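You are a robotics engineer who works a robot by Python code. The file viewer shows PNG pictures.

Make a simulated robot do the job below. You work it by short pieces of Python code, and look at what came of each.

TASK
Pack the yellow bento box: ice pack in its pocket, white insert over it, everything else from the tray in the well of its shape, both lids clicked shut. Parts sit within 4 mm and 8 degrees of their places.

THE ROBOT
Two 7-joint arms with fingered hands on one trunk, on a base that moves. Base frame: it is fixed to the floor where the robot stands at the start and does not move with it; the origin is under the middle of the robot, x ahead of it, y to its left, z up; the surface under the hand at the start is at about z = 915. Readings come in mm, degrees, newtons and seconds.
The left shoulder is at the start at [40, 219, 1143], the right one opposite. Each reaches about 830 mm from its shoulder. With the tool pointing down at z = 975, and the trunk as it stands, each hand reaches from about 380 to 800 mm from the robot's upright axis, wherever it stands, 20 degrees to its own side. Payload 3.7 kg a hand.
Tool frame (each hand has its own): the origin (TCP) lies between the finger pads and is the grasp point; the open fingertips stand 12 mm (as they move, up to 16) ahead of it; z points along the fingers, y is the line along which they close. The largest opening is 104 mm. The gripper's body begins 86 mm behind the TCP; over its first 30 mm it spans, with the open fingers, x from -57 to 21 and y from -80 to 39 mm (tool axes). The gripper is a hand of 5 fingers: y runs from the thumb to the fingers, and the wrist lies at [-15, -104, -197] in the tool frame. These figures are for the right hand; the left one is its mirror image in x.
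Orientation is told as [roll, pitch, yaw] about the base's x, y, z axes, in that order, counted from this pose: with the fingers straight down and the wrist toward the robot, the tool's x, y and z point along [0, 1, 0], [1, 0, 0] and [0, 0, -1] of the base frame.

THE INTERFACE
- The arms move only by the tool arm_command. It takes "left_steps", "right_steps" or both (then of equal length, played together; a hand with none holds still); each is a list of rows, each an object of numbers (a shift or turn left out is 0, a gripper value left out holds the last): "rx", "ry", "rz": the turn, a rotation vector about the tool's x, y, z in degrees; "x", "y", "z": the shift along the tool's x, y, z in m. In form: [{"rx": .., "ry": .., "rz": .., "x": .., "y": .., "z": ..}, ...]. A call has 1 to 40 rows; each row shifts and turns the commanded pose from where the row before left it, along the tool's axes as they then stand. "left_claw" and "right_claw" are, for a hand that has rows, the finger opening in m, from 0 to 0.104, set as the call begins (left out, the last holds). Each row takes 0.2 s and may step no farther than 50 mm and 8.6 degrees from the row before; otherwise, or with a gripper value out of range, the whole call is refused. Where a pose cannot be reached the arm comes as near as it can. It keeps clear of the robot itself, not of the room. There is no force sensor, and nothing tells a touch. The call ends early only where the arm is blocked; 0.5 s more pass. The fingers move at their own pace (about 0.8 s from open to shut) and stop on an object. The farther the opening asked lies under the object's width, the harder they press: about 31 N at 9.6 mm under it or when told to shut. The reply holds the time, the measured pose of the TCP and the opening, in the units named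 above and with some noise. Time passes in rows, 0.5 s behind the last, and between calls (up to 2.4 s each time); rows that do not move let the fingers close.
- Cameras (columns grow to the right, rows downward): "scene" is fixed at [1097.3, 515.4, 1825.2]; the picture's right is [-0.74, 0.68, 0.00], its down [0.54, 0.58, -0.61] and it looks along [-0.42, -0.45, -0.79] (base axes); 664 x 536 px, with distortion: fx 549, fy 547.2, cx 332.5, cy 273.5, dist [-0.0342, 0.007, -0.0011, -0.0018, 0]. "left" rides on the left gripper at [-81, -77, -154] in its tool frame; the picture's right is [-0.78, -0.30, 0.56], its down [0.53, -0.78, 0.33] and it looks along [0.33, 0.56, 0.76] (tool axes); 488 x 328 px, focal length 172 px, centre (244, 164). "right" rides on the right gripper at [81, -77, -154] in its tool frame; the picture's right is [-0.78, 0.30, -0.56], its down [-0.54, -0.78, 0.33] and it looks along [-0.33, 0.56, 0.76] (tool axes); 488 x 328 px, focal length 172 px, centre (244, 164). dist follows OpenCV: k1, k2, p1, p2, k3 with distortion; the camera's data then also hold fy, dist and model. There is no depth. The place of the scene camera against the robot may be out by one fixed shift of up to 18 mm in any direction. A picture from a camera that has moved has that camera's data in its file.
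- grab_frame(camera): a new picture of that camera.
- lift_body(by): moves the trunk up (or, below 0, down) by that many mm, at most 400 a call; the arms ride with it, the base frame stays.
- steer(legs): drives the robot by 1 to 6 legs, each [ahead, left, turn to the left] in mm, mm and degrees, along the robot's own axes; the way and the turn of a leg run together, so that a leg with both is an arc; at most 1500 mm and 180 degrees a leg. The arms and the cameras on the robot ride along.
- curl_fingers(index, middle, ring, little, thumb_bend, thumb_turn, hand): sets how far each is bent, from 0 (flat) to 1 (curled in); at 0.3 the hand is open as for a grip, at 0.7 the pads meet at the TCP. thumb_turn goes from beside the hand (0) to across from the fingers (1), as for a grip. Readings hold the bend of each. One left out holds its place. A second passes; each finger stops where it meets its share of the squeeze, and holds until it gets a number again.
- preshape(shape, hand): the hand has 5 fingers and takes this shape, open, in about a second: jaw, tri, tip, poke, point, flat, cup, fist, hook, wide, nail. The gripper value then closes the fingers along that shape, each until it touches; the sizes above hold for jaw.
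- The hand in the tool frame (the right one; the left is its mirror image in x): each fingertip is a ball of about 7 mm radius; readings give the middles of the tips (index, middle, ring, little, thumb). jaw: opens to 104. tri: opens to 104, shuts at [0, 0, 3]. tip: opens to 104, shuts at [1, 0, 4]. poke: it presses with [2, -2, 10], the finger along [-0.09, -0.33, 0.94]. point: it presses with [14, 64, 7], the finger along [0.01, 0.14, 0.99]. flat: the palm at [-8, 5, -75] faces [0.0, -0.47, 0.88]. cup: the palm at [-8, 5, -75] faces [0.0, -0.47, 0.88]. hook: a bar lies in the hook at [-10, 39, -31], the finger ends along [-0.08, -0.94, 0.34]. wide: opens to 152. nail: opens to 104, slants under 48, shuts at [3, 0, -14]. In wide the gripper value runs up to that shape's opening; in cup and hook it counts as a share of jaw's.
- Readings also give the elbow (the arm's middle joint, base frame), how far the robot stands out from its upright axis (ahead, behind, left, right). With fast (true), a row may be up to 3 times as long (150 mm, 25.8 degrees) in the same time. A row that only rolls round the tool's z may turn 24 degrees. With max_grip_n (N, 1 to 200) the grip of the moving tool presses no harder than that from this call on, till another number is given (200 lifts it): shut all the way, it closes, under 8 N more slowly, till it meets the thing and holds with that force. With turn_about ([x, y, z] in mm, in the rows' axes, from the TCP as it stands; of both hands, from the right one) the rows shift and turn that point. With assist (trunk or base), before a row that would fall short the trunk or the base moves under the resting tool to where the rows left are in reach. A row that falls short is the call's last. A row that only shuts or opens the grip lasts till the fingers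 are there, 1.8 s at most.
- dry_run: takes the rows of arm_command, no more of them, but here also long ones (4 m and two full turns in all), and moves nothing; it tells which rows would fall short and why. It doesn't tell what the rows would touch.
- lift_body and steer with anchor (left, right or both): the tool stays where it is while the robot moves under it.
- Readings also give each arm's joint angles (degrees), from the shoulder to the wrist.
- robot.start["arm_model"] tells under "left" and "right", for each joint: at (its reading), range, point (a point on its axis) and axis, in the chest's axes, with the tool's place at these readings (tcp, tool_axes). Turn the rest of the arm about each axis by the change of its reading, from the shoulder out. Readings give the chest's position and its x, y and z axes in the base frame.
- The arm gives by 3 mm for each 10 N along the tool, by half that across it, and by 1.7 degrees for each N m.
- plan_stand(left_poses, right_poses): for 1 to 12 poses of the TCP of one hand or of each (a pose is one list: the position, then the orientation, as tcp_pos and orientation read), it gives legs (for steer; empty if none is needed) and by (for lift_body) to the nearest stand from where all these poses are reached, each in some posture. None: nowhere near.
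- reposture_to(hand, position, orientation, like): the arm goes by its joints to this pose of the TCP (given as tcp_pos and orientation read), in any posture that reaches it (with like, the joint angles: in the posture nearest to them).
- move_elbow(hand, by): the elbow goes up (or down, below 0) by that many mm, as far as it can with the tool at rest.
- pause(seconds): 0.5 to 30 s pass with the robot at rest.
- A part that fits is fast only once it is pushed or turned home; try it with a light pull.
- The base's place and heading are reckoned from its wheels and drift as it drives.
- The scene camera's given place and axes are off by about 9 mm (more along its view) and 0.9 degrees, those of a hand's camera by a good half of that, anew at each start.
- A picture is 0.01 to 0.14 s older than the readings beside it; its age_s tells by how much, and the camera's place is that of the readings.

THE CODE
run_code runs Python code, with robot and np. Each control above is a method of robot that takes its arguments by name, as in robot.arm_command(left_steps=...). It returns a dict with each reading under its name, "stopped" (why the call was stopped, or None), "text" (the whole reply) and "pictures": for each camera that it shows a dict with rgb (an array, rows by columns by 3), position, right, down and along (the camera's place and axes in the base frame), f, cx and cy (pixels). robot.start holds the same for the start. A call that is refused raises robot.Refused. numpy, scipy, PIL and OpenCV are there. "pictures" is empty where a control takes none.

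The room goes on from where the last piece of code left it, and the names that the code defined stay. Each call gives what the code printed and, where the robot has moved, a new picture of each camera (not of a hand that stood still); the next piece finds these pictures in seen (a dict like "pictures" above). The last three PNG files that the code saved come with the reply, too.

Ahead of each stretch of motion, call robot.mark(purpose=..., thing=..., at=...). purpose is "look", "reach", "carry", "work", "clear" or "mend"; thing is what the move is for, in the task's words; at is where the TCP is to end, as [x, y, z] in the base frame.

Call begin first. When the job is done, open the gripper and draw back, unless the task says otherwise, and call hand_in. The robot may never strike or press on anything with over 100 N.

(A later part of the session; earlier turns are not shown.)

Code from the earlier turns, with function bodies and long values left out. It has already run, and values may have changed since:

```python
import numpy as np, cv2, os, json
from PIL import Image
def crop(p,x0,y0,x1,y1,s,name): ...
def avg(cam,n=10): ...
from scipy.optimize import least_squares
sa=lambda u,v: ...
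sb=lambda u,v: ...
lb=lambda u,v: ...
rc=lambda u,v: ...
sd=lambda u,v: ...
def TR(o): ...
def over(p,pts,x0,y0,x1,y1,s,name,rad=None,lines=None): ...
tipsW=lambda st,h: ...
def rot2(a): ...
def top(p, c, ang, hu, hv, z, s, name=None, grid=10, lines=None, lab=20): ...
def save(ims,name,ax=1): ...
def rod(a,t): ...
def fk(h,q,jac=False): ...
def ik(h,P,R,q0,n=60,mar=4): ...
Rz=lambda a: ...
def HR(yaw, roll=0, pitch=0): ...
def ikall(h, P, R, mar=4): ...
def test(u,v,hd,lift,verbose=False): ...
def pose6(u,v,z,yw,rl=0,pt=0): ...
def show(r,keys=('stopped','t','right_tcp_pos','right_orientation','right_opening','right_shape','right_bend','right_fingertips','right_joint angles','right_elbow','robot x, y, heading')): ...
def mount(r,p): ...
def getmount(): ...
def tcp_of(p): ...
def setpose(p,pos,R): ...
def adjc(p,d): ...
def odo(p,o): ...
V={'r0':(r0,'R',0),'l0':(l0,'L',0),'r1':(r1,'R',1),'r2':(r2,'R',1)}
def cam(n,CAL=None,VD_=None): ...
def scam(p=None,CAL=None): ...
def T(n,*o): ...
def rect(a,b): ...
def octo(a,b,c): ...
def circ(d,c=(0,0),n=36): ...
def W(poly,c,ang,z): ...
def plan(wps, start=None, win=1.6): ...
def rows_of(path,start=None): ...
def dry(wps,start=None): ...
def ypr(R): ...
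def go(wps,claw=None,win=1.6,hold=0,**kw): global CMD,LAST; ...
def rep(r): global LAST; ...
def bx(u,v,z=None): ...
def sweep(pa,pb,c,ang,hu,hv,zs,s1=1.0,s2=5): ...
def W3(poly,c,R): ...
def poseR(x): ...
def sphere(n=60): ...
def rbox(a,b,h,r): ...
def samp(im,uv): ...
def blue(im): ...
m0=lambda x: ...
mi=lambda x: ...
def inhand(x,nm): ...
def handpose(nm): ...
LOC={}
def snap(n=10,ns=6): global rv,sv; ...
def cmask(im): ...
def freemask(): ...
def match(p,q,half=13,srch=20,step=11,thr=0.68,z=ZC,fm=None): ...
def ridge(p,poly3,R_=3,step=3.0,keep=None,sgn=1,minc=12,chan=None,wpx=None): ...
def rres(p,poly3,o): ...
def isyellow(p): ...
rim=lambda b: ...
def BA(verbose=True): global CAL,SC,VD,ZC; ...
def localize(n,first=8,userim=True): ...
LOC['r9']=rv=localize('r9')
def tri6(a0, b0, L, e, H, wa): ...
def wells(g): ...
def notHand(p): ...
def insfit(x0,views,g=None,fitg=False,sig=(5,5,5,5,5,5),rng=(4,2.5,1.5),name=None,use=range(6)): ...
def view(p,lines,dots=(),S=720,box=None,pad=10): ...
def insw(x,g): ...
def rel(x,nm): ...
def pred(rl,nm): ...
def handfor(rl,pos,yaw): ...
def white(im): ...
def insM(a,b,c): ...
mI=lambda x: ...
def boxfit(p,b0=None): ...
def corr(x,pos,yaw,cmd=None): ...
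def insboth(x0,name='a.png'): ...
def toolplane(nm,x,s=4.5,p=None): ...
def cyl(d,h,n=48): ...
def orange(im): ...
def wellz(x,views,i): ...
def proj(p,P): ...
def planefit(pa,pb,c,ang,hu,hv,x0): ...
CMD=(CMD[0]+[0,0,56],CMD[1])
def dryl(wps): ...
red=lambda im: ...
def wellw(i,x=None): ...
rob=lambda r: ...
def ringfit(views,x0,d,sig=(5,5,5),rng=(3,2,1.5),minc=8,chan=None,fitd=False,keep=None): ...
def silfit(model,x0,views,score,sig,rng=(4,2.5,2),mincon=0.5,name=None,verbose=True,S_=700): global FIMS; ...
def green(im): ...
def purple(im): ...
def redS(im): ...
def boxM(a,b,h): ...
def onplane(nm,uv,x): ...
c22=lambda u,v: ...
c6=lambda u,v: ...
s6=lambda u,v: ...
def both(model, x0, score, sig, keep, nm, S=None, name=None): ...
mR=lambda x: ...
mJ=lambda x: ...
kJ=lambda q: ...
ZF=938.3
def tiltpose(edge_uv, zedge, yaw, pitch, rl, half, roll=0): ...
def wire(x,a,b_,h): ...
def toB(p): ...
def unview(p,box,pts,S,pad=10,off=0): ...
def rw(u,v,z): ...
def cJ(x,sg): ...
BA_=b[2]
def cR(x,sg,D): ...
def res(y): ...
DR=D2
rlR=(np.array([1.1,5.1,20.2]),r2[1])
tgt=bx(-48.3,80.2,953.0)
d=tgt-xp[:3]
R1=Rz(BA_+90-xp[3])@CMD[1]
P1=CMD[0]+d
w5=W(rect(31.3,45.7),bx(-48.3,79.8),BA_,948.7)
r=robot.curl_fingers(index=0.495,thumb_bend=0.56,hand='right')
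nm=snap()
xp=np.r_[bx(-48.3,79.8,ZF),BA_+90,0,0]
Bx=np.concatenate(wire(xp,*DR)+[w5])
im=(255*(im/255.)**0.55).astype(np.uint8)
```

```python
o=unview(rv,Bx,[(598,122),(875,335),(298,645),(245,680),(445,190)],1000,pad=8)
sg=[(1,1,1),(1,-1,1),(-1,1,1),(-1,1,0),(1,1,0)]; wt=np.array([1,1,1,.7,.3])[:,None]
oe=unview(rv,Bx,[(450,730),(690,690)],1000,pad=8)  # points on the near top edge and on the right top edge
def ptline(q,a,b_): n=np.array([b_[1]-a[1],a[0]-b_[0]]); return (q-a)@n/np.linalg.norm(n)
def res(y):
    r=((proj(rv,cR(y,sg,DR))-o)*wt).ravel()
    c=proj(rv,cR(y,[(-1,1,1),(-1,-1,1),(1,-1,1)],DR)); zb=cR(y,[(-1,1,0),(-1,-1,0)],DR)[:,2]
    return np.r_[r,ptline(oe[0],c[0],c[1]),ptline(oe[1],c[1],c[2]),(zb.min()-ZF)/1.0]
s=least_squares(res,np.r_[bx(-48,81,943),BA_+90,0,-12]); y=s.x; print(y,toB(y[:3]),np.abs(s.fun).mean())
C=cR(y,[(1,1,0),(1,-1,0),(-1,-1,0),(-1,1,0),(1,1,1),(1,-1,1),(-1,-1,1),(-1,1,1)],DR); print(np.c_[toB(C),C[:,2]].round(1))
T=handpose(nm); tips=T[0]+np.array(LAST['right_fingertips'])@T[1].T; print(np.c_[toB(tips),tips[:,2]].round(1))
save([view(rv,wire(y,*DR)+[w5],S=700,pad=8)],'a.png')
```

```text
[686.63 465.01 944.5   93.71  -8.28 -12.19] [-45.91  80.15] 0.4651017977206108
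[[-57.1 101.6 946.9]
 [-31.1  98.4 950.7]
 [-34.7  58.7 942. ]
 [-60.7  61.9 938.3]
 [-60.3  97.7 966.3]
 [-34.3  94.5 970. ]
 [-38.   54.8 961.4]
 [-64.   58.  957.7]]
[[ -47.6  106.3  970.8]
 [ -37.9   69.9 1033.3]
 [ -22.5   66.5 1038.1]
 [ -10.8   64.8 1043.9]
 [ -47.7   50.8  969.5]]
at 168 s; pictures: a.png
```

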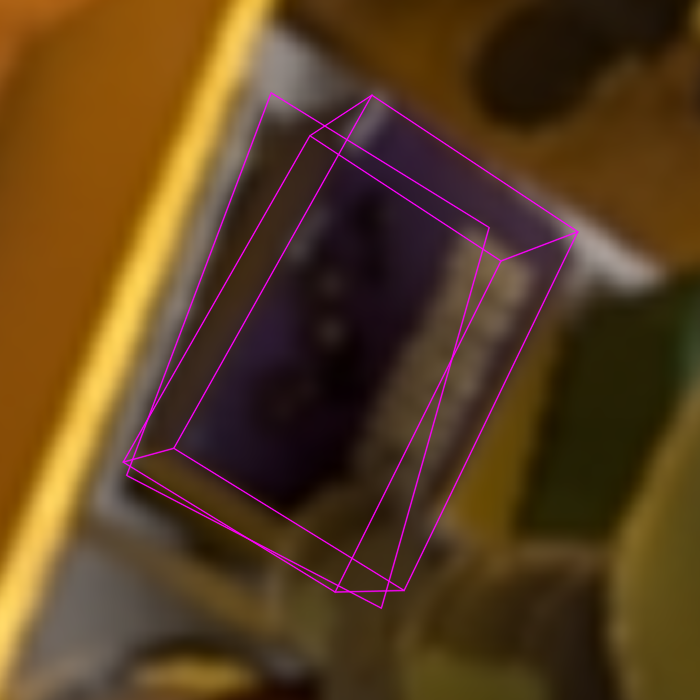

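```python
robot.mark(purpose='mend',thing='raisins',at=[float(v) for v in CMD[0]+np.r_[rot2(BA_)@[-5,0],0]])
r=robot.curl_fingers(index=0.545,hand='right'); rep(r)
p1=avg('right',6)
go([(CMD[0]+np.r_[rot2(BA_)@[-5,0],0],CMD[1],3)],win=0.8)
nm=snap()
g=lambda im:(255*(im/255.)**0.6).astype(np.uint8)
save([g(cv2.resize(p1['rgb'][155:240,205:285],None,fx=9,fy=9,interpolation=cv2.INTER_CUBIC)),g(cv2.resize(rv['rgb'][155:240,205:285],None,fx=9,fy=9,interpolation=cv2.INTER_CUBIC))],'a.png')
save([g(view(rv,wire(xp,*DR)+[w5],S=700,pad=8))],'b.png')
```

```text
t 168.9 tcp [683.1 460.1 973.5] err [-0.68  0.34 -1.8 ] ypr [98.6  0.1  2.9] rot err [-0.08 -0.11  0.06] open 35.4
  q [59.9, 29.8, -29.7, 62.7, 61.3, -74.9, -26.2] elbow [615.0, 84.7, 1077.2] 
  bend [0.55, 1.0, 1.0, 1.0, 0.58, 1.0] tips [[1.6, 27.0, 4.1], [-9.4, -1.3, -59.8], [-24.8, -4.3, -64.7], [-36.5, -5.6, -70.6], [0.1, -22.8, 2.8]]
t 170.2 tcp [680.5 460.2 973.5] err [ 1.66  1.23 -1.8 ] ypr [98.8  0.2  3. ] rot err [ 0.03 -0.2   0.26] open 37.2
  q [59.5, 29.9, -29.8, 63.9, 61.1, -75.0, -25.4] elbow [614.3, 85.4, 1071.5] 
  bend [0.55, 1.0, 1.0, 1.0, 0.57, 1.0] tips [[1.6, 27.0, 4.1], [-9.4, -1.3, -59.8], [-24.8, -4.3, -64.7], [-36.5, -5.6, -70.6], [0.6, -25.3, 3.6]]
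r59 tex 375 0.13 rim 73 0.19 d [ 0.61  0.43 -0.16  0.11 -0.01  0.08]
r59 tcp in map [681.49 458.89 973.32] err [ 2.65 -0.08 -1.97] rot [ 0.01 -0.12  0.2 ]
at 170 s; pictures: scene, right, a.png, b.png
```

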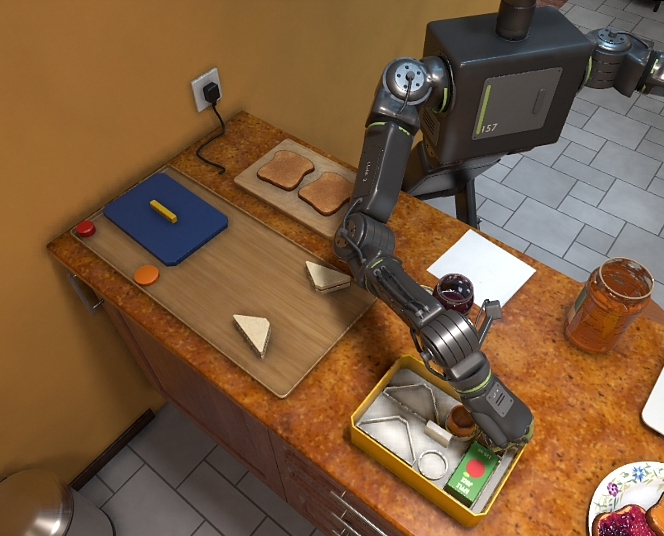

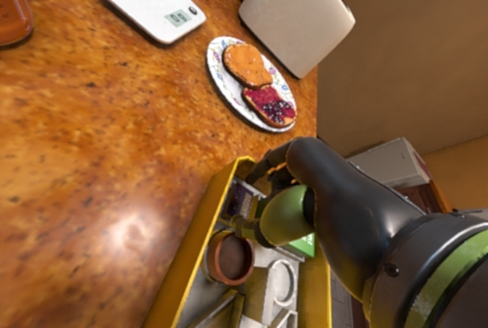

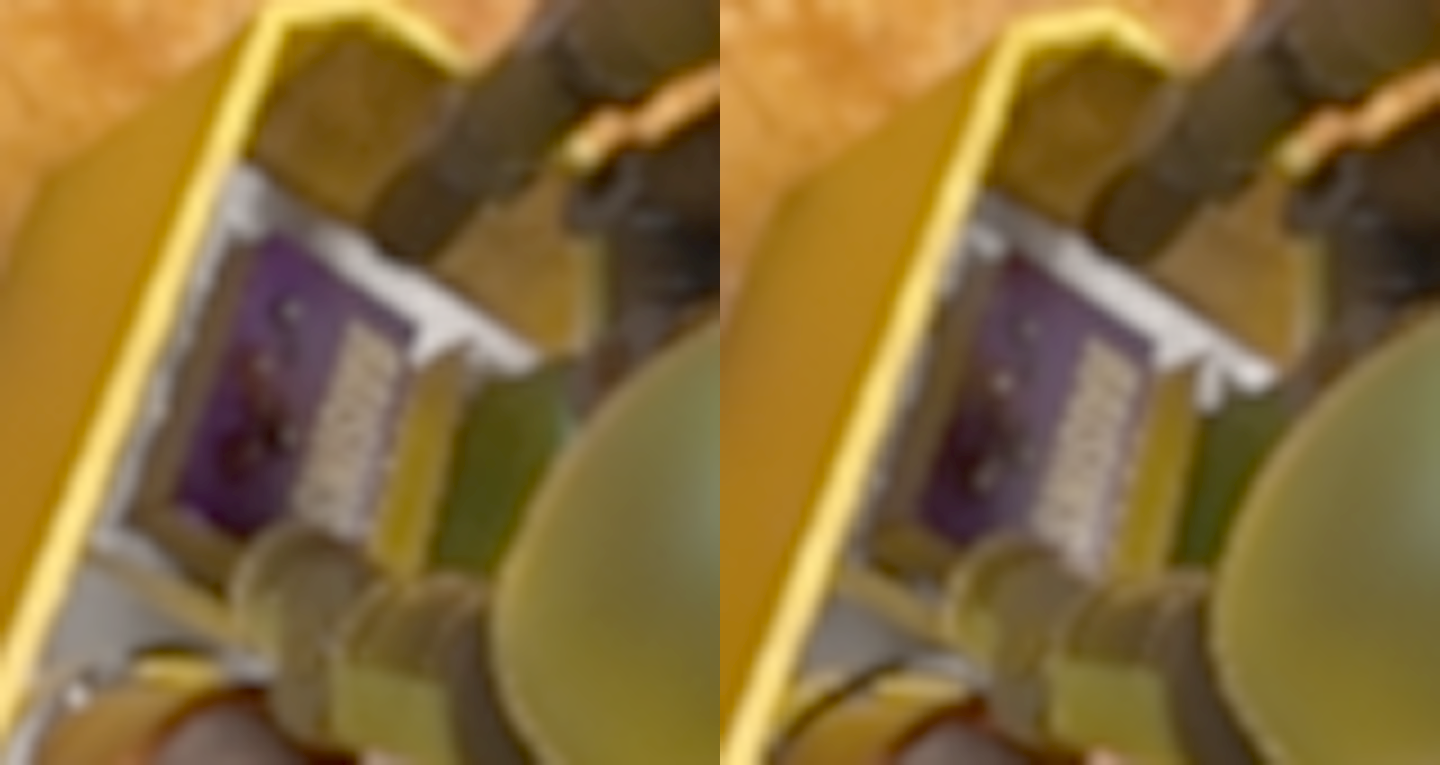

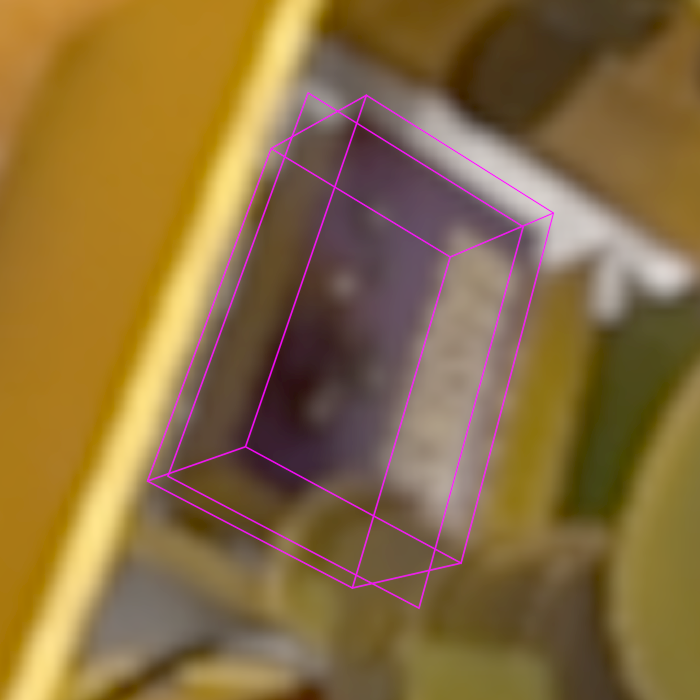

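```python
mC=lambda x:np.r_[cyl(37,17),cyl(33,21)]@poseR(x).T+x[:3]
xC=np.array([941,-445,918.5,0,0,0.])
vsC=[LOC['r54'],LOC['r55'],sv]
xs=[silfit(mC,xC,[(p,None,1)],redS,[8,8,.01,.01,.01,.01]) for p in vsC]
save([view(p,[W(circ(37),x[:2],0,918.5),W(circ(37),x[:2],0,939.5)],S=600,pad=14) for p,x in zip(vsC,xs)],'a.png')
save([top(p,xs[1],8.4,70,70,926,4.3,grid=10,lines=[circ(37)]) for p in vsC],'b.png')
```

```text
fit [ 942.37 -447.99  918.5    -0.      0.      0.  ] n [104] med 0.7
fit [ 943.11 -448.8   918.5     0.      0.      0.  ] n [98] med 0.82
fit [ 940.04 -449.73  918.5    -0.      0.      0.  ] n [59] med 0.33
at 170 s; pictures: a.png, b.png
```

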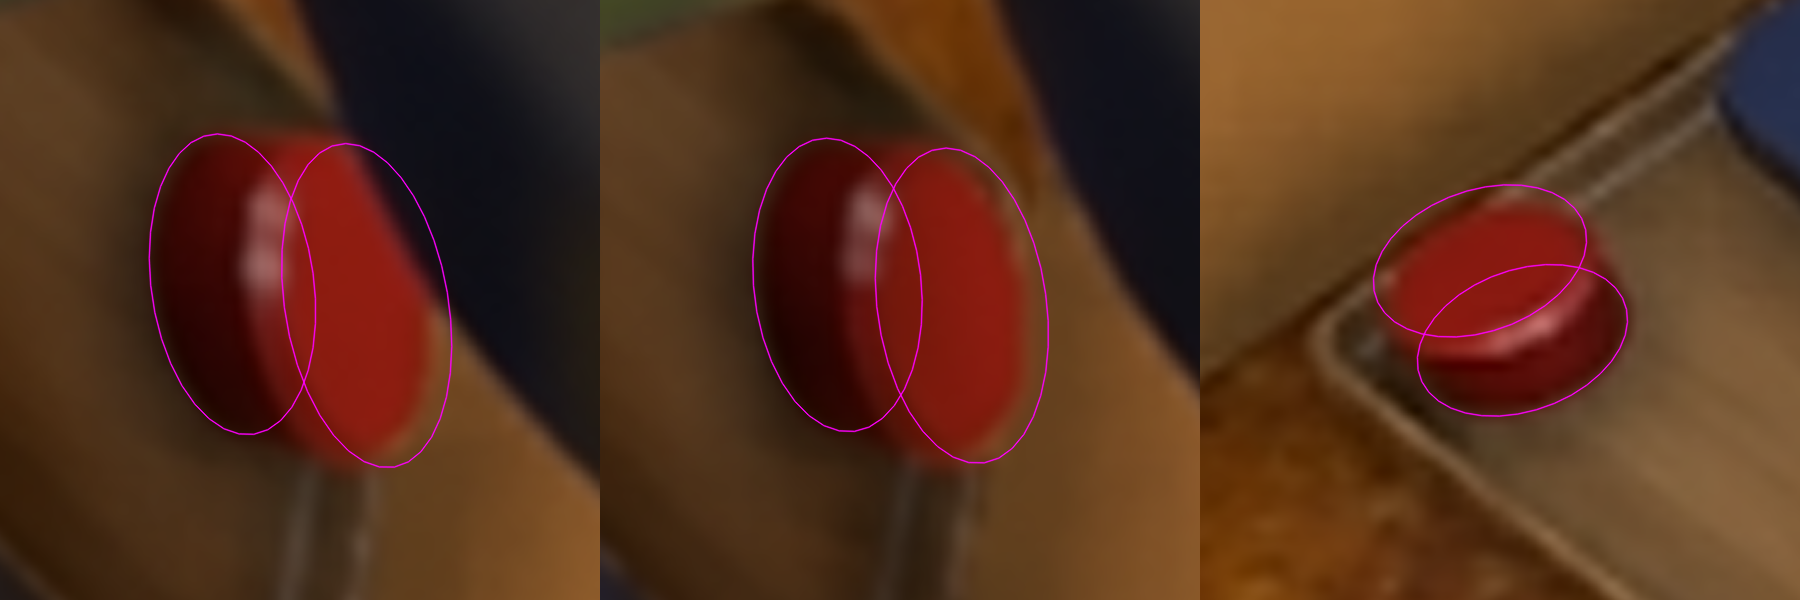

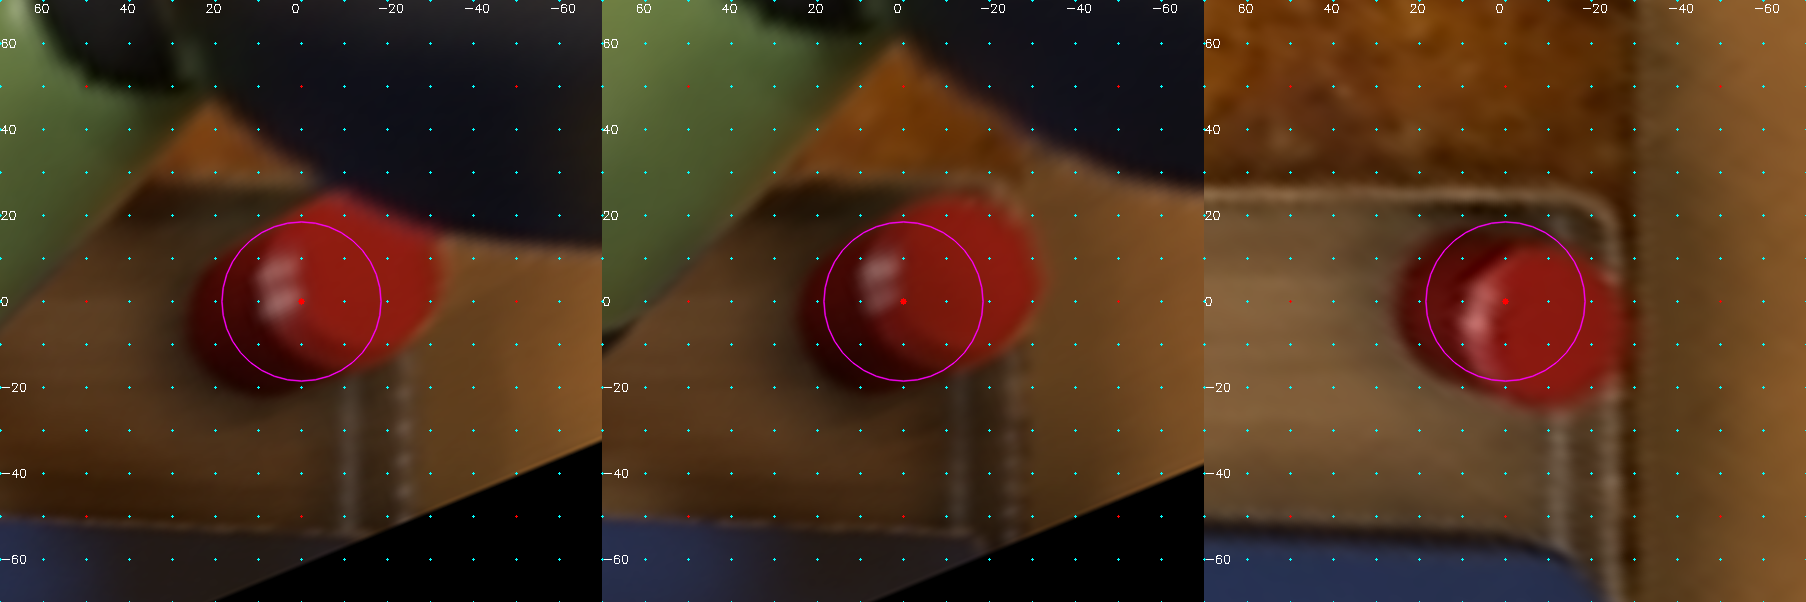

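```python
def rcyl(d,h,r,n=48):
    L=[]
    for a in np.radians([0,22,45,68,90]):
        c=circ(d-2*r+2*r*np.cos(a),n=n)[:-1]
        L+= [np.c_[c,np.full(n,h-r+r*np.sin(a))],np.c_[c,np.full(n,r-r*np.sin(a))]]
    return np.concatenate(L)
mC=lambda x:rcyl(x[3],x[4],x[5])+x[:3]
def keep54(q): return not(q[0]>322 and q[1]<278)
x=silfit(mC,[943,-448.5,918.5,37,19.5,4],[(LOC['r54'],keep54,1),(LOC['r55'],None,1)],redS,[8,8,.01,3,3,2],name='a.png',S_=600)
x2=silfit(mC,np.r_[x[:3],x[3:]],[(sv,None,1)],redS,[8,8,.01,3,3,2],name='b.png',S_=500)
x3=silfit(mC,np.r_[x[:2]+[3,3],x[2:]],[(LOC['r52'],None,1),(LOC['r53'],None,1)],redS,[8,8,.01,3,3,2],name='c.png',S_=600)
```

```text
fit [ 942.52 -448.22  918.5    38.86   18.9     2.76] n [79, 100] med 0.45
fit [ 940.34 -448.63  918.5    37.8    20.45    3.25] n [59] med 0.27
fit [ 947.07 -447.51  918.5    39.11   15.48   -0.25] n [89, 105] med 0.64
at 170 s; pictures: a.png, b.png, c.png
```

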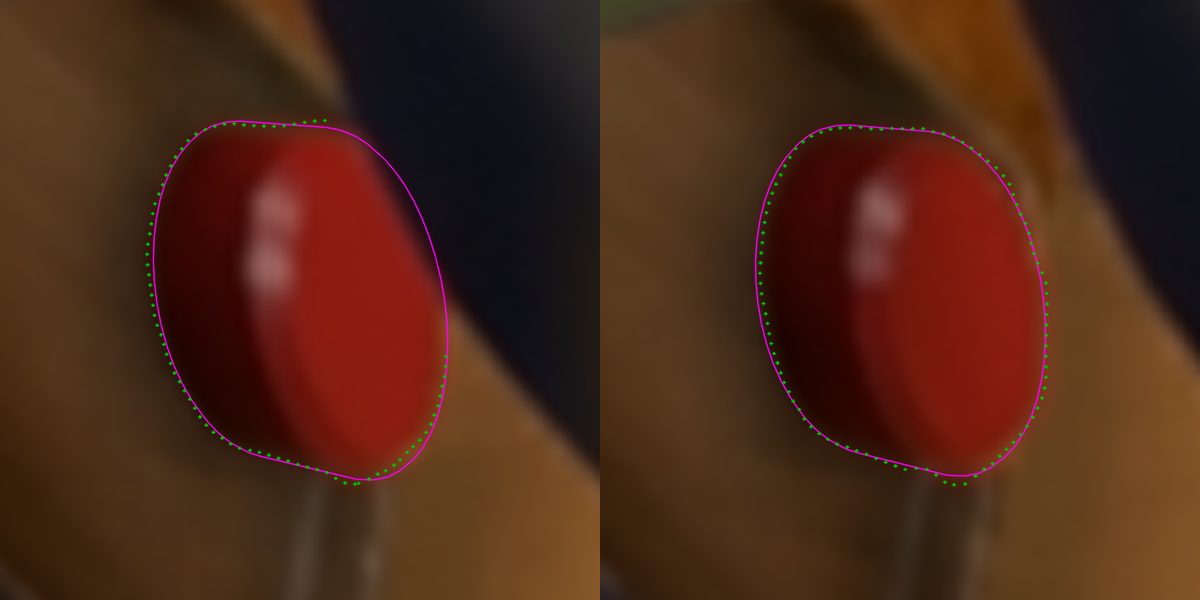

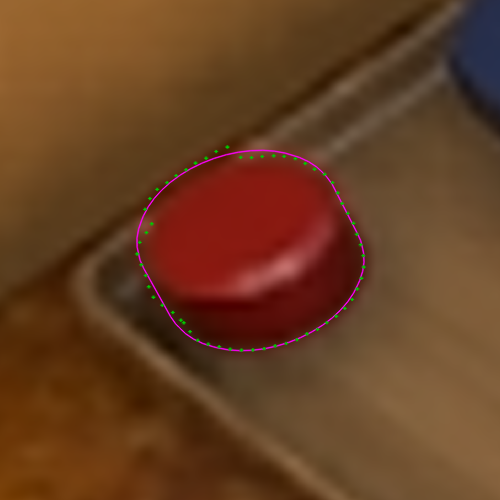

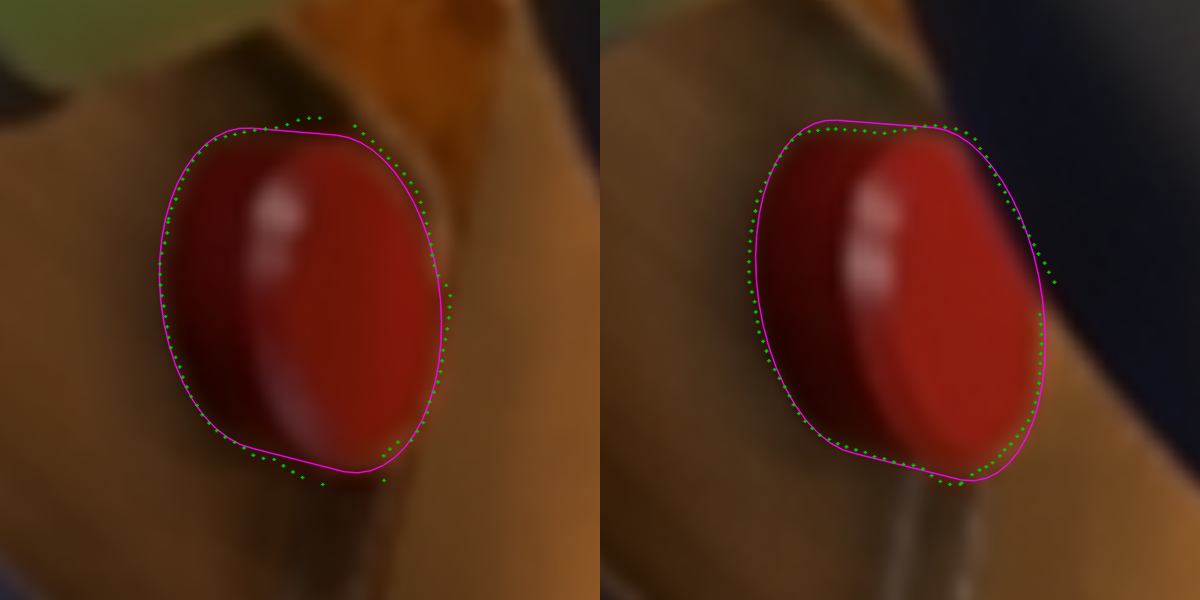

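```python
xC=np.array([942.5,-448.2,918.5])
Rc=HR(8.4+25,25,0)
Pc=np.r_[xC[:2],935]-Rc@[0,0,3.7]; print(Pc,Rc@[1,0,0])
P0=CMD[0].copy(); R0=CMD[1]
hov=Pc+np.array([-5,12,30])
wps=[(P0+[0,0,45],R0,14),(P0+[25,-70,65],HR(90,0,3),35),([830,60,1030],HR(60,8,0),45),([910,-340,1010],HR(36,23,0),45),(hov,Rc,22)]
dry(wps+[(Pc,Rc,30)])
```

```text
[ 941.64 -446.89  938.35] [-0.5   0.76 -0.42]
30 rows; every row is in reach
right fingertips at the last pose, as now bent (base frame): [[965.0, -431.0, 931.0], [932.0, -433.0, 993.0], [937.0, -445.0, 1005.0], [941.0, -452.0, 1016.0], [922.0, -461.0, 933.0]]
at 170 s; pictures: scene
```

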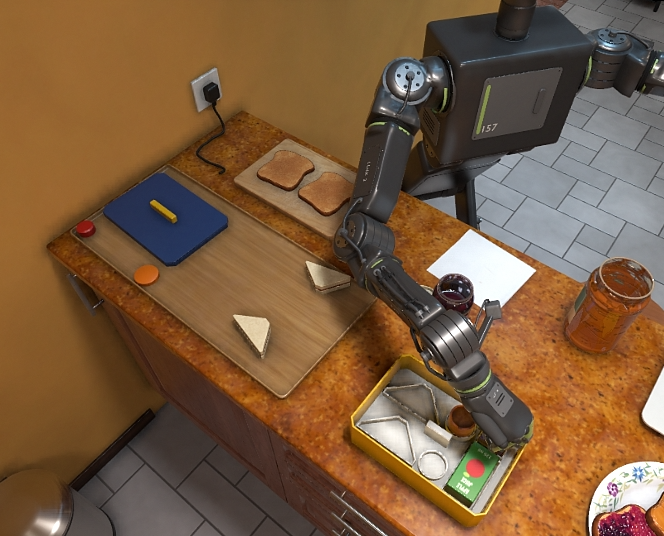

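```python
robot.mark(purpose='reach',thing='cheese',at=[float(v) for v in Pc])
go(wps)
nm=snap()
x=silfit(lambda x:rcyl(38.3,19.3,3.5)+x[:3],xC,[(rv,None,1)],redS,[8,8,.01],name='a.png',S_=600)
crop(sv,30,120,230,320,5,'b.png'); crop(sv,340,340,540,536,5,'c.png')
```

```text
t 177.0 tcp [ 938.8 -435.6  963.9] err [ 2.16 -0.71 -4.45] ypr [33.3 24.8  0.1] rot err [ 0.22  0.03 -0.1 ] open 38.8
  q [-36.2, 59.2, 108.2, 43.6, 46.4, -70.5, -73.9] elbow [571.5, -280.7, 1087.4] 
  bend [0.55, 1.0, 1.0, 1.0, 0.56, 1.0] tips [[1.6, 27.0, 4.1], [-9.4, -1.3, -59.8], [-24.8, -4.3, -64.7], [-36.5, -5.6, -70.6], [-0.6, -25.9, 2.6]]
r60 tex 0  rim 0  d [0. 0. 0. 0. 0. 0.]
r60 tcp in map [ 938.14 -435.89  964.15] err [ 1.5 -1.  -4.2] rot [ 0.2   0.08 -0.02]
fit [ 943.87 -447.73  918.5 ] n [54] med 0.27
at 177 s; pictures: scene, right, a.png, b.png, c.png
```

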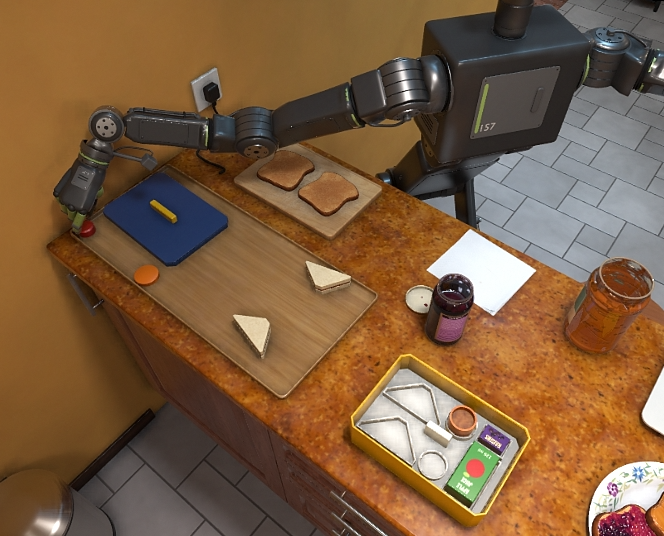

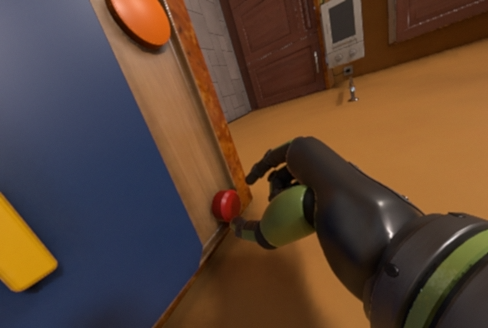

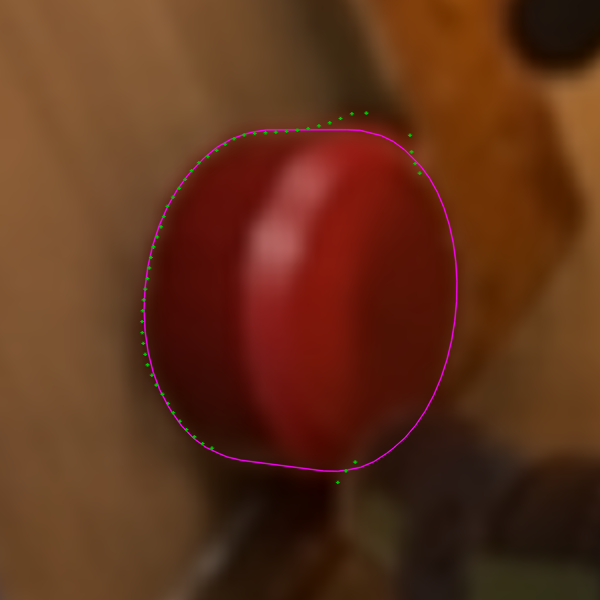

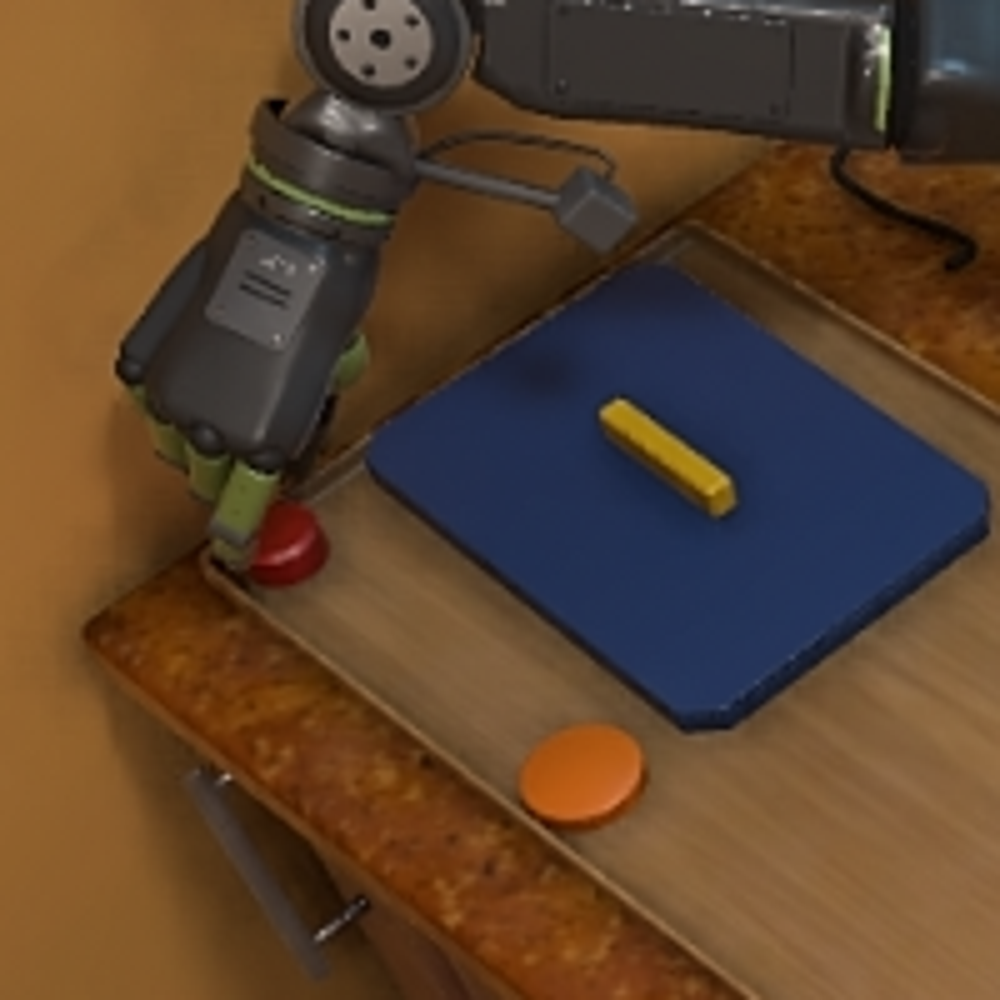

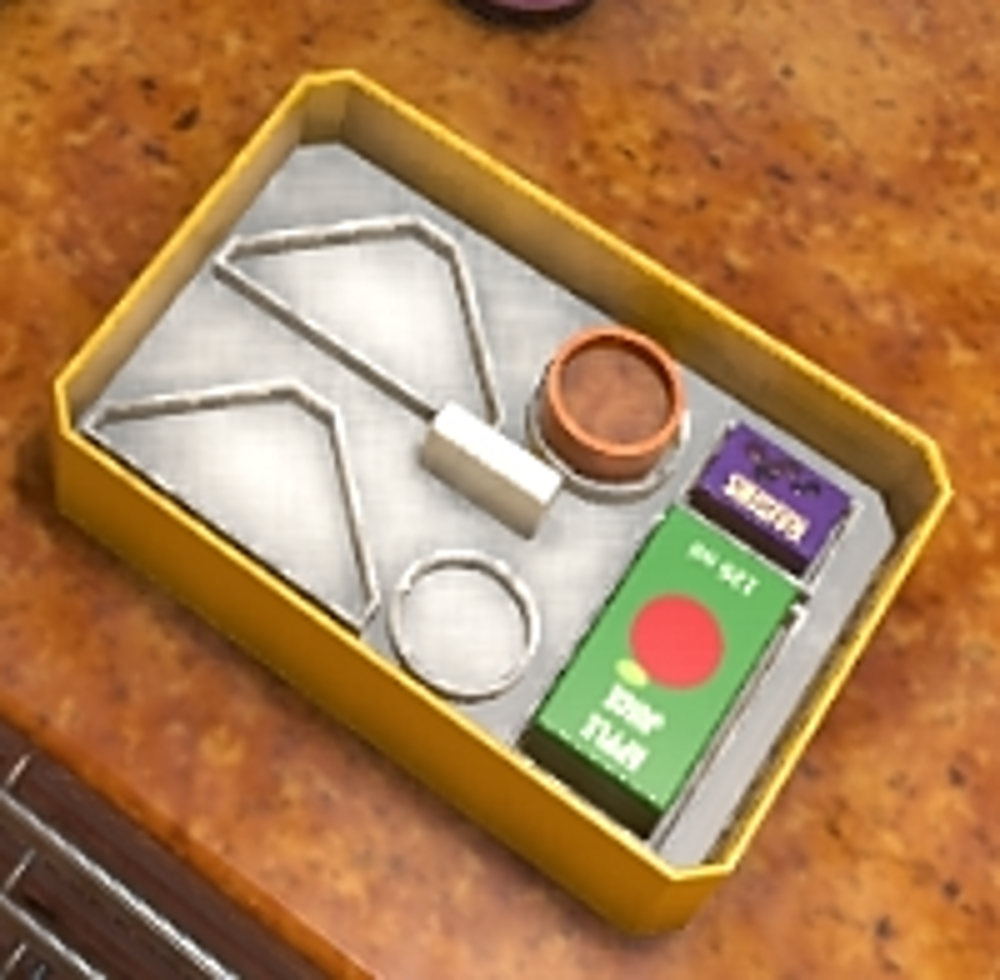

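```python
P,R=handpose(nm); e=P-CMD[0]
Pc=np.array([943.4,-447.4,935.4])-Rc@[0.3,0,3.7]
go([(Pc-e+[0,0,0.3],Rc,9)],claw=47)
nm=snap(8,3)
P,R=handpose(nm); print(P+np.array(LAST['right_fingertips'])[[0,4]]@R.T)
x=silfit(lambda x:rcyl(38.3,19.3,3.5)+x[:3],[943.5,-447.7,918.5],[(rv,None,1)],redS,[8,8,.01])
tp=P+np.array(LAST['right_fingertips'])[[0,4]]@R.T
over(rv,tp,180,140,300,260,7,'a.png',rad=7,lines=[W(circ(37),x[:2],0,933)])
```

```text
t 178.3 tcp [ 942.3 -447.2  940. ] err [ 1.12 -1.87 -3.38] ypr [33.3 24.8  0.2] rot err [ 0.28 -0.06 -0.1 ] open 46.9
  q [-36.4, 60.9, 109.2, 35.7, 47.3, -66.4, -79.0] elbow [576.6, -279.3, 1093.1] 
  bend [0.51, 0.93, 0.95, 0.96, 0.53, 1.0] tips [[-0.2, 30.6, 4.0], [-9.1, -3.0, -47.1], [-25.2, -6.8, -55.2], [-35.6, -8.3, -62.2], [0.0, -29.6, 3.3]]
r61 tex 0  rim 0  d [0. 0. 0. 0. 0. 0.]
r61 tcp in map [ 941.11 -446.18  941.68] err [-0.08 -0.86 -1.71] rot [ 0.23  0.12 -0.08]
[[ 967.7  -430.92  938.14]
 [ 917.13 -463.59  938.66]]
fit [ 943.6  -447.79  918.5 ] n [90] med 0.27
at 178 s; pictures: scene, right, a.png
```

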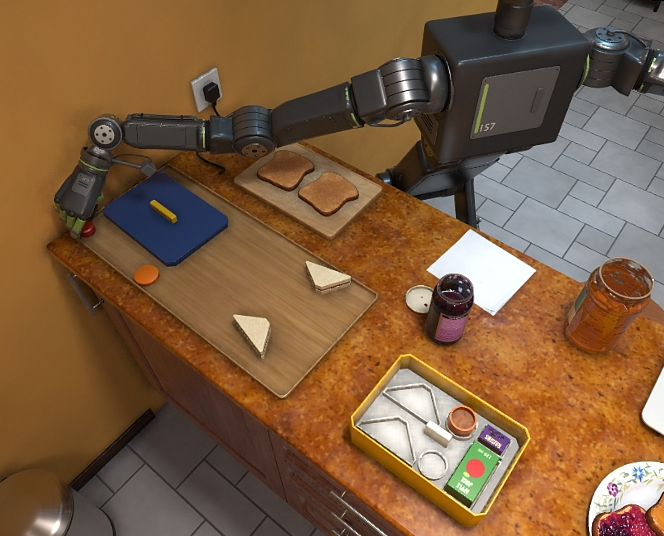

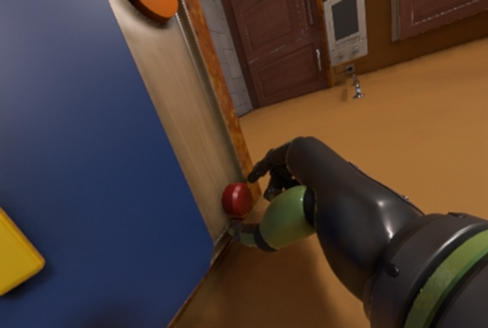

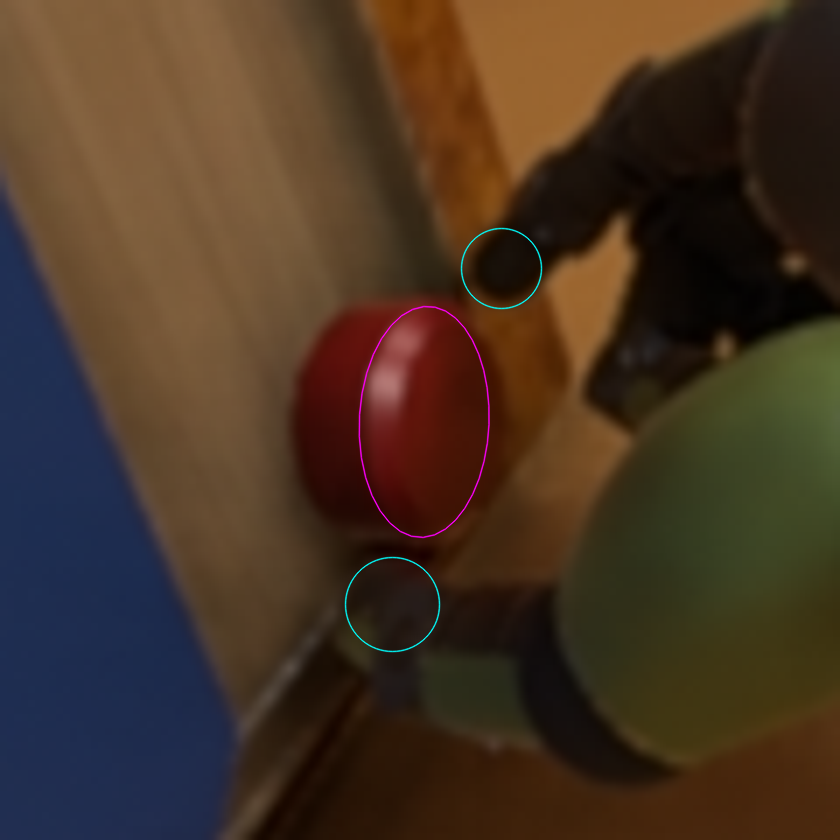

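```python
def meas(n=12):
    rs=[robot.grab_frame(camera='right') for i in range(n)]
    k='right_tcp_pos'
    if k in rs[0]:
        A=np.array([r[k] for r in rs]); print('tcp',A.mean(0),A.std(0),'t',rs[0]['t'],rs[-1]['t'])
    A=np.array([tcp_of(r['pictures']['right'])[0] for r in rs]); print('cam tcp',A.mean(0),A.std(0)); return A.mean(0)
meas()
```

```text
cam tcp [ 941.11 -446.18  941.68] [0. 0. 0.]
at 178 s; pictures: none, as the robot has not moved
```

```python
go([(CMD[0]+[0,0,-2.0],Rc,3)],claw=42,win=0.8)
go([],claw=0,hold=1,max_grip_n=6)
nm=snap(8,3); nmG=nm
P,R=handpose(nm); tp=P+np.array(LAST['right_fingertips'])[[0,4]]@R.T; print(tp)
x=silfit(lambda x:rcyl(38.3,19.3,3.5)+x[:3],[943.5,-447.7,918.5],[(rv,None,1)],redS,[8,8,.01]); xCg=x
over(rv,tp,180,140,300,260,7,'a.png',rad=7,lines=[W(circ(37),x[:2],0,933)])
```

```text
t 179.3 tcp [ 941.3 -445.3  940.5] err [ 0.12  0.03 -0.88] ypr [33.3 24.8  0.1] rot err [ 0.22  0.03 -0.1 ] open 42.2
  q [-36.2, 60.7, 108.9, 35.9, 47.3, -66.3, -78.9] elbow [574.1, -280.5, 1094.9] 
  bend [0.53, 0.93, 0.95, 0.96, 0.54, 1.0] tips [[0.3, 29.2, 4.3], [-9.0, -4.1, -47.0], [-25.2, -6.8, -55.2], [-36.7, -7.6, -62.1], [-0.4, -30.0, 2.7]]
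t 180.4 tcp [ 941.2 -445.7  940.6] err [ 0.02 -0.37 -0.78] ypr [33.4 24.8 -0.1] rot err [ 0.11  0.19 -0.  ] open 37.1
  q [-36.2, 60.8, 108.9, 35.8, 47.3, -66.3, -79.0] elbow [577.9, -275.5, 1095.2] 
  bend [0.53, 0.94, 0.96, 0.97, 0.59, 1.0] tips [[0.2, 27.8, 4.2], [-9.0, -2.7, -48.9], [-24.6, -7.1, -57.2], [-36.8, -7.9, -63.0], [0.1, -20.4, 2.3]]
r62 tex 0  rim 0  d [0. 0. 0. 0. 0. 0.]
r62 tcp in map [ 940.94 -446.19  939.58] err [-0.24 -0.87 -1.8 ] rot [ 0.13  0.18 -0.05]
[[ 965.03 -432.23  935.64]
 [ 924.38 -458.14  937.48]]
fit [ 948.01 -444.62  918.5 ] n [94] med 0.37
at 180 s; pictures: scene, right, a.png
```

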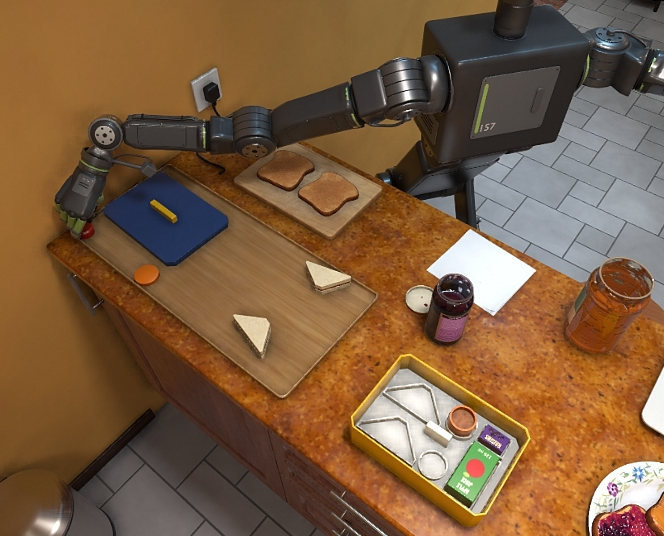

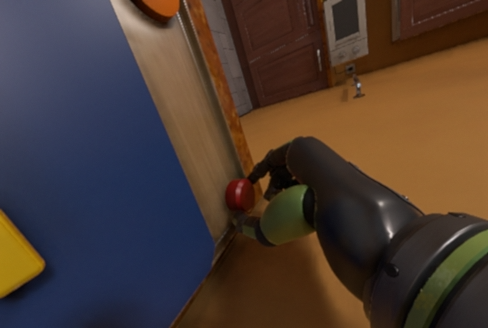

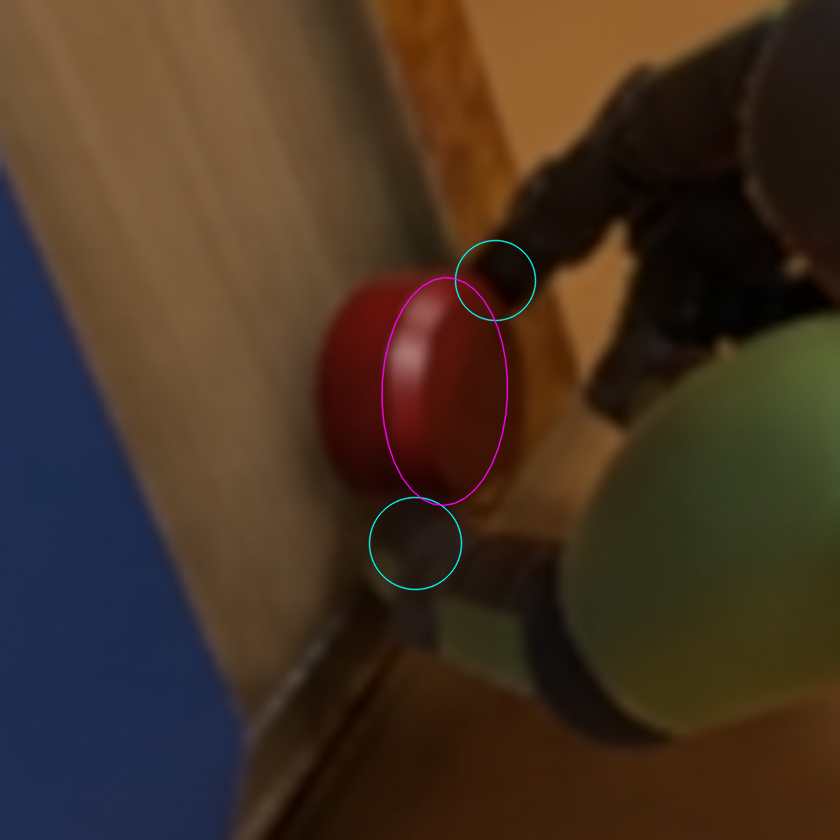

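```python
robot.mark(purpose='carry',thing='cheese',at=[float(v) for v in bx(43,22,962)])
go([(CMD[0]+[0,1,9],Rc,5),(CMD[0]+[-4,12,24],Rc,8)])
nm=snap(8,3)
save([cv2.resize(V[n_][0]['rgb'][150:240,200:290],None,fx=8,fy=8,interpolation=cv2.INTER_CUBIC) for n_ in [nmG,nm]],'b.png')
crop(sv,50,170,150,270,8,'a.png')
```

```text
t 181.9 tcp [ 936.6 -432.9  964.1] err [-0.58  0.43 -1.28] ypr [33.4 24.8  0.1] rot err [0.22 0.03 0.  ] open 34.4
  q [-35.5, 58.3, 107.1, 45.7, 46.3, -71.0, -72.9] elbow [566.8, -277.4, 1080.3] 
  bend [0.54, 1.0, 1.0, 1.0, 0.6, 1.0] tips [[-0.2, 27.2, 3.6], [-9.1, -2.3, -58.0], [-25.5, -5.2, -64.4], [-37.3, -4.7, -69.7], [0.7, -20.5, 3.1]]
r63 tex 0  rim 0  d [0. 0. 0. 0. 0. 0.]
r63 tcp in map [ 937.36 -431.65  963.28] err [ 0.17  1.68 -2.1 ] rot [ 0.16  0.09 -0.01]
at 182 s; pictures: scene, right, b.png, a.png
```

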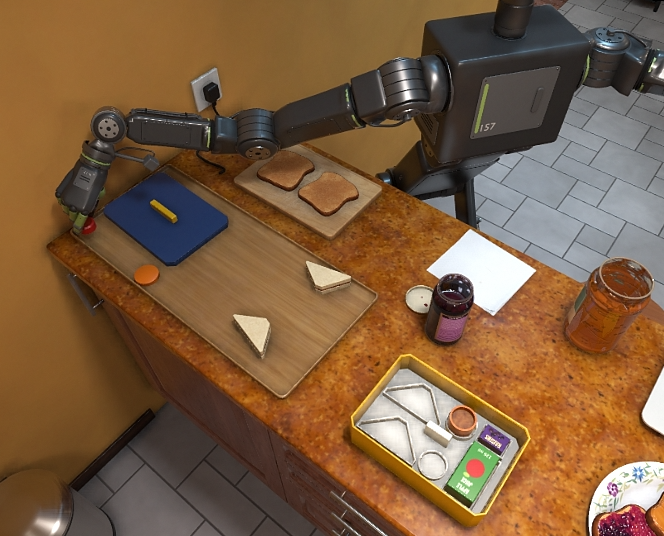

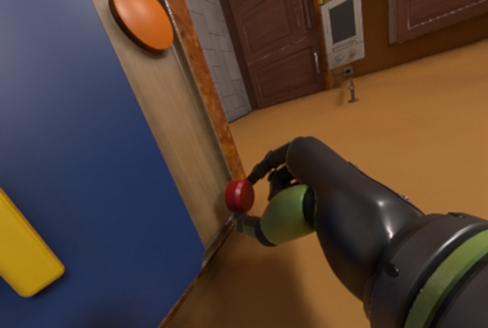

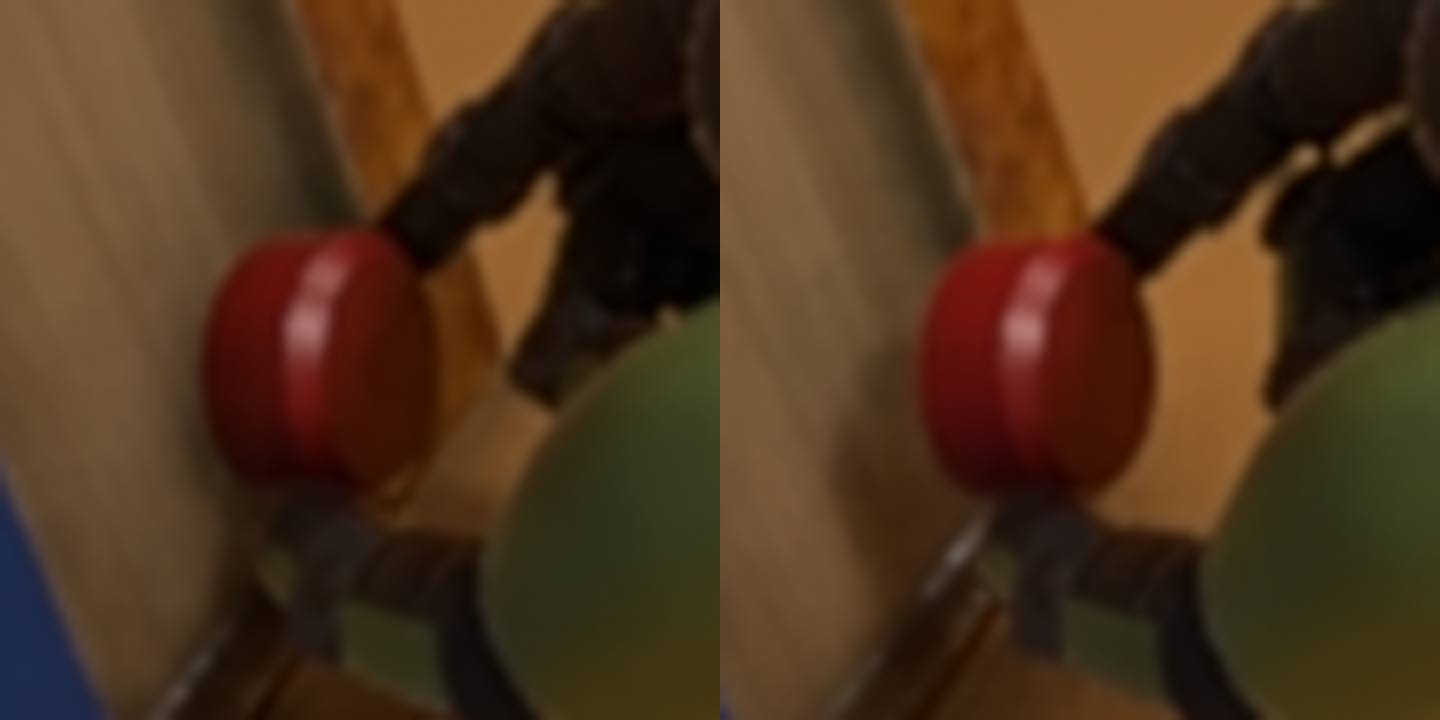

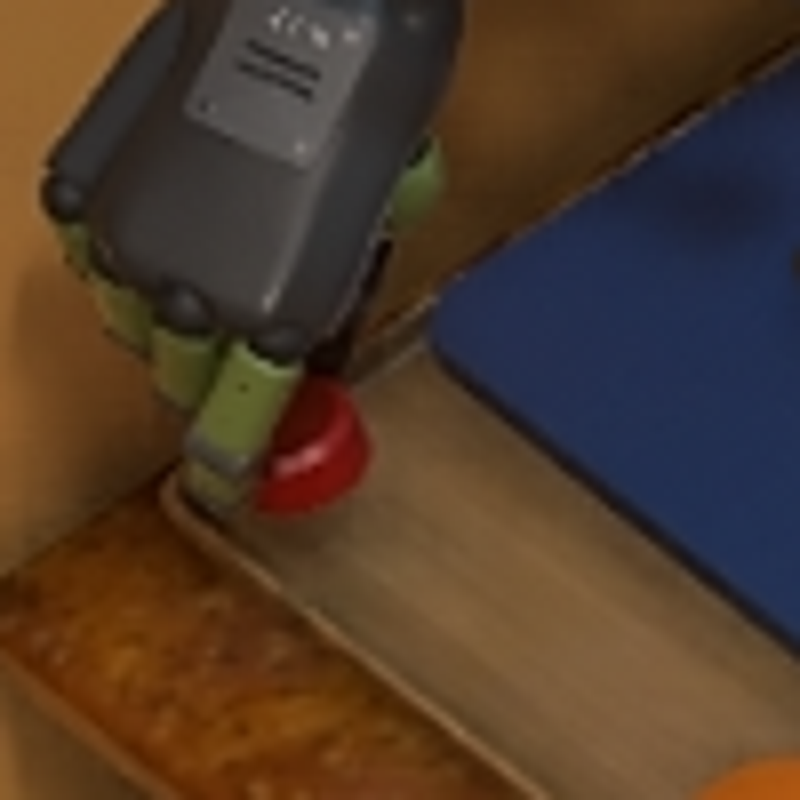

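```python
P,R=handpose(nm)
for dz in (-23.5,-21.7,-20):
    x=silfit(lambda x:rcyl(38.3,19.3,3.5)+x[:3],np.r_[P[:2]+[6,1],P[2]+dz],[(rv,None,1)],redS,[8,8,.01],verbose=False)
    print(dz,R.T@(x+[0,0,15]-P),x-P)
b=boxfit(sv)
chanW=None
vs_=[LOC['r49'],LOC['r56'],LOC['r57'],sv]
save([top(p,bx(43,22),BA_,32,32,947.8,7,grid=10,lab=10,lines=[circ(44.6)]) for p in vs_],'a.png')
```

```text
-23.5 [-0.08  7.23  9.4 ] [  8.25   0.62 -23.5 ]
-21.7 [1.01 6.1  6.92] [  6.18   1.7  -21.7 ]
-20 [1.97 5.13 4.6 ] [  4.36   2.71 -20.  ]
box [744.55 392.93   9.03] moved [ 0.05 -0.08  0.04] 239
at 182 s; pictures: a.png
```

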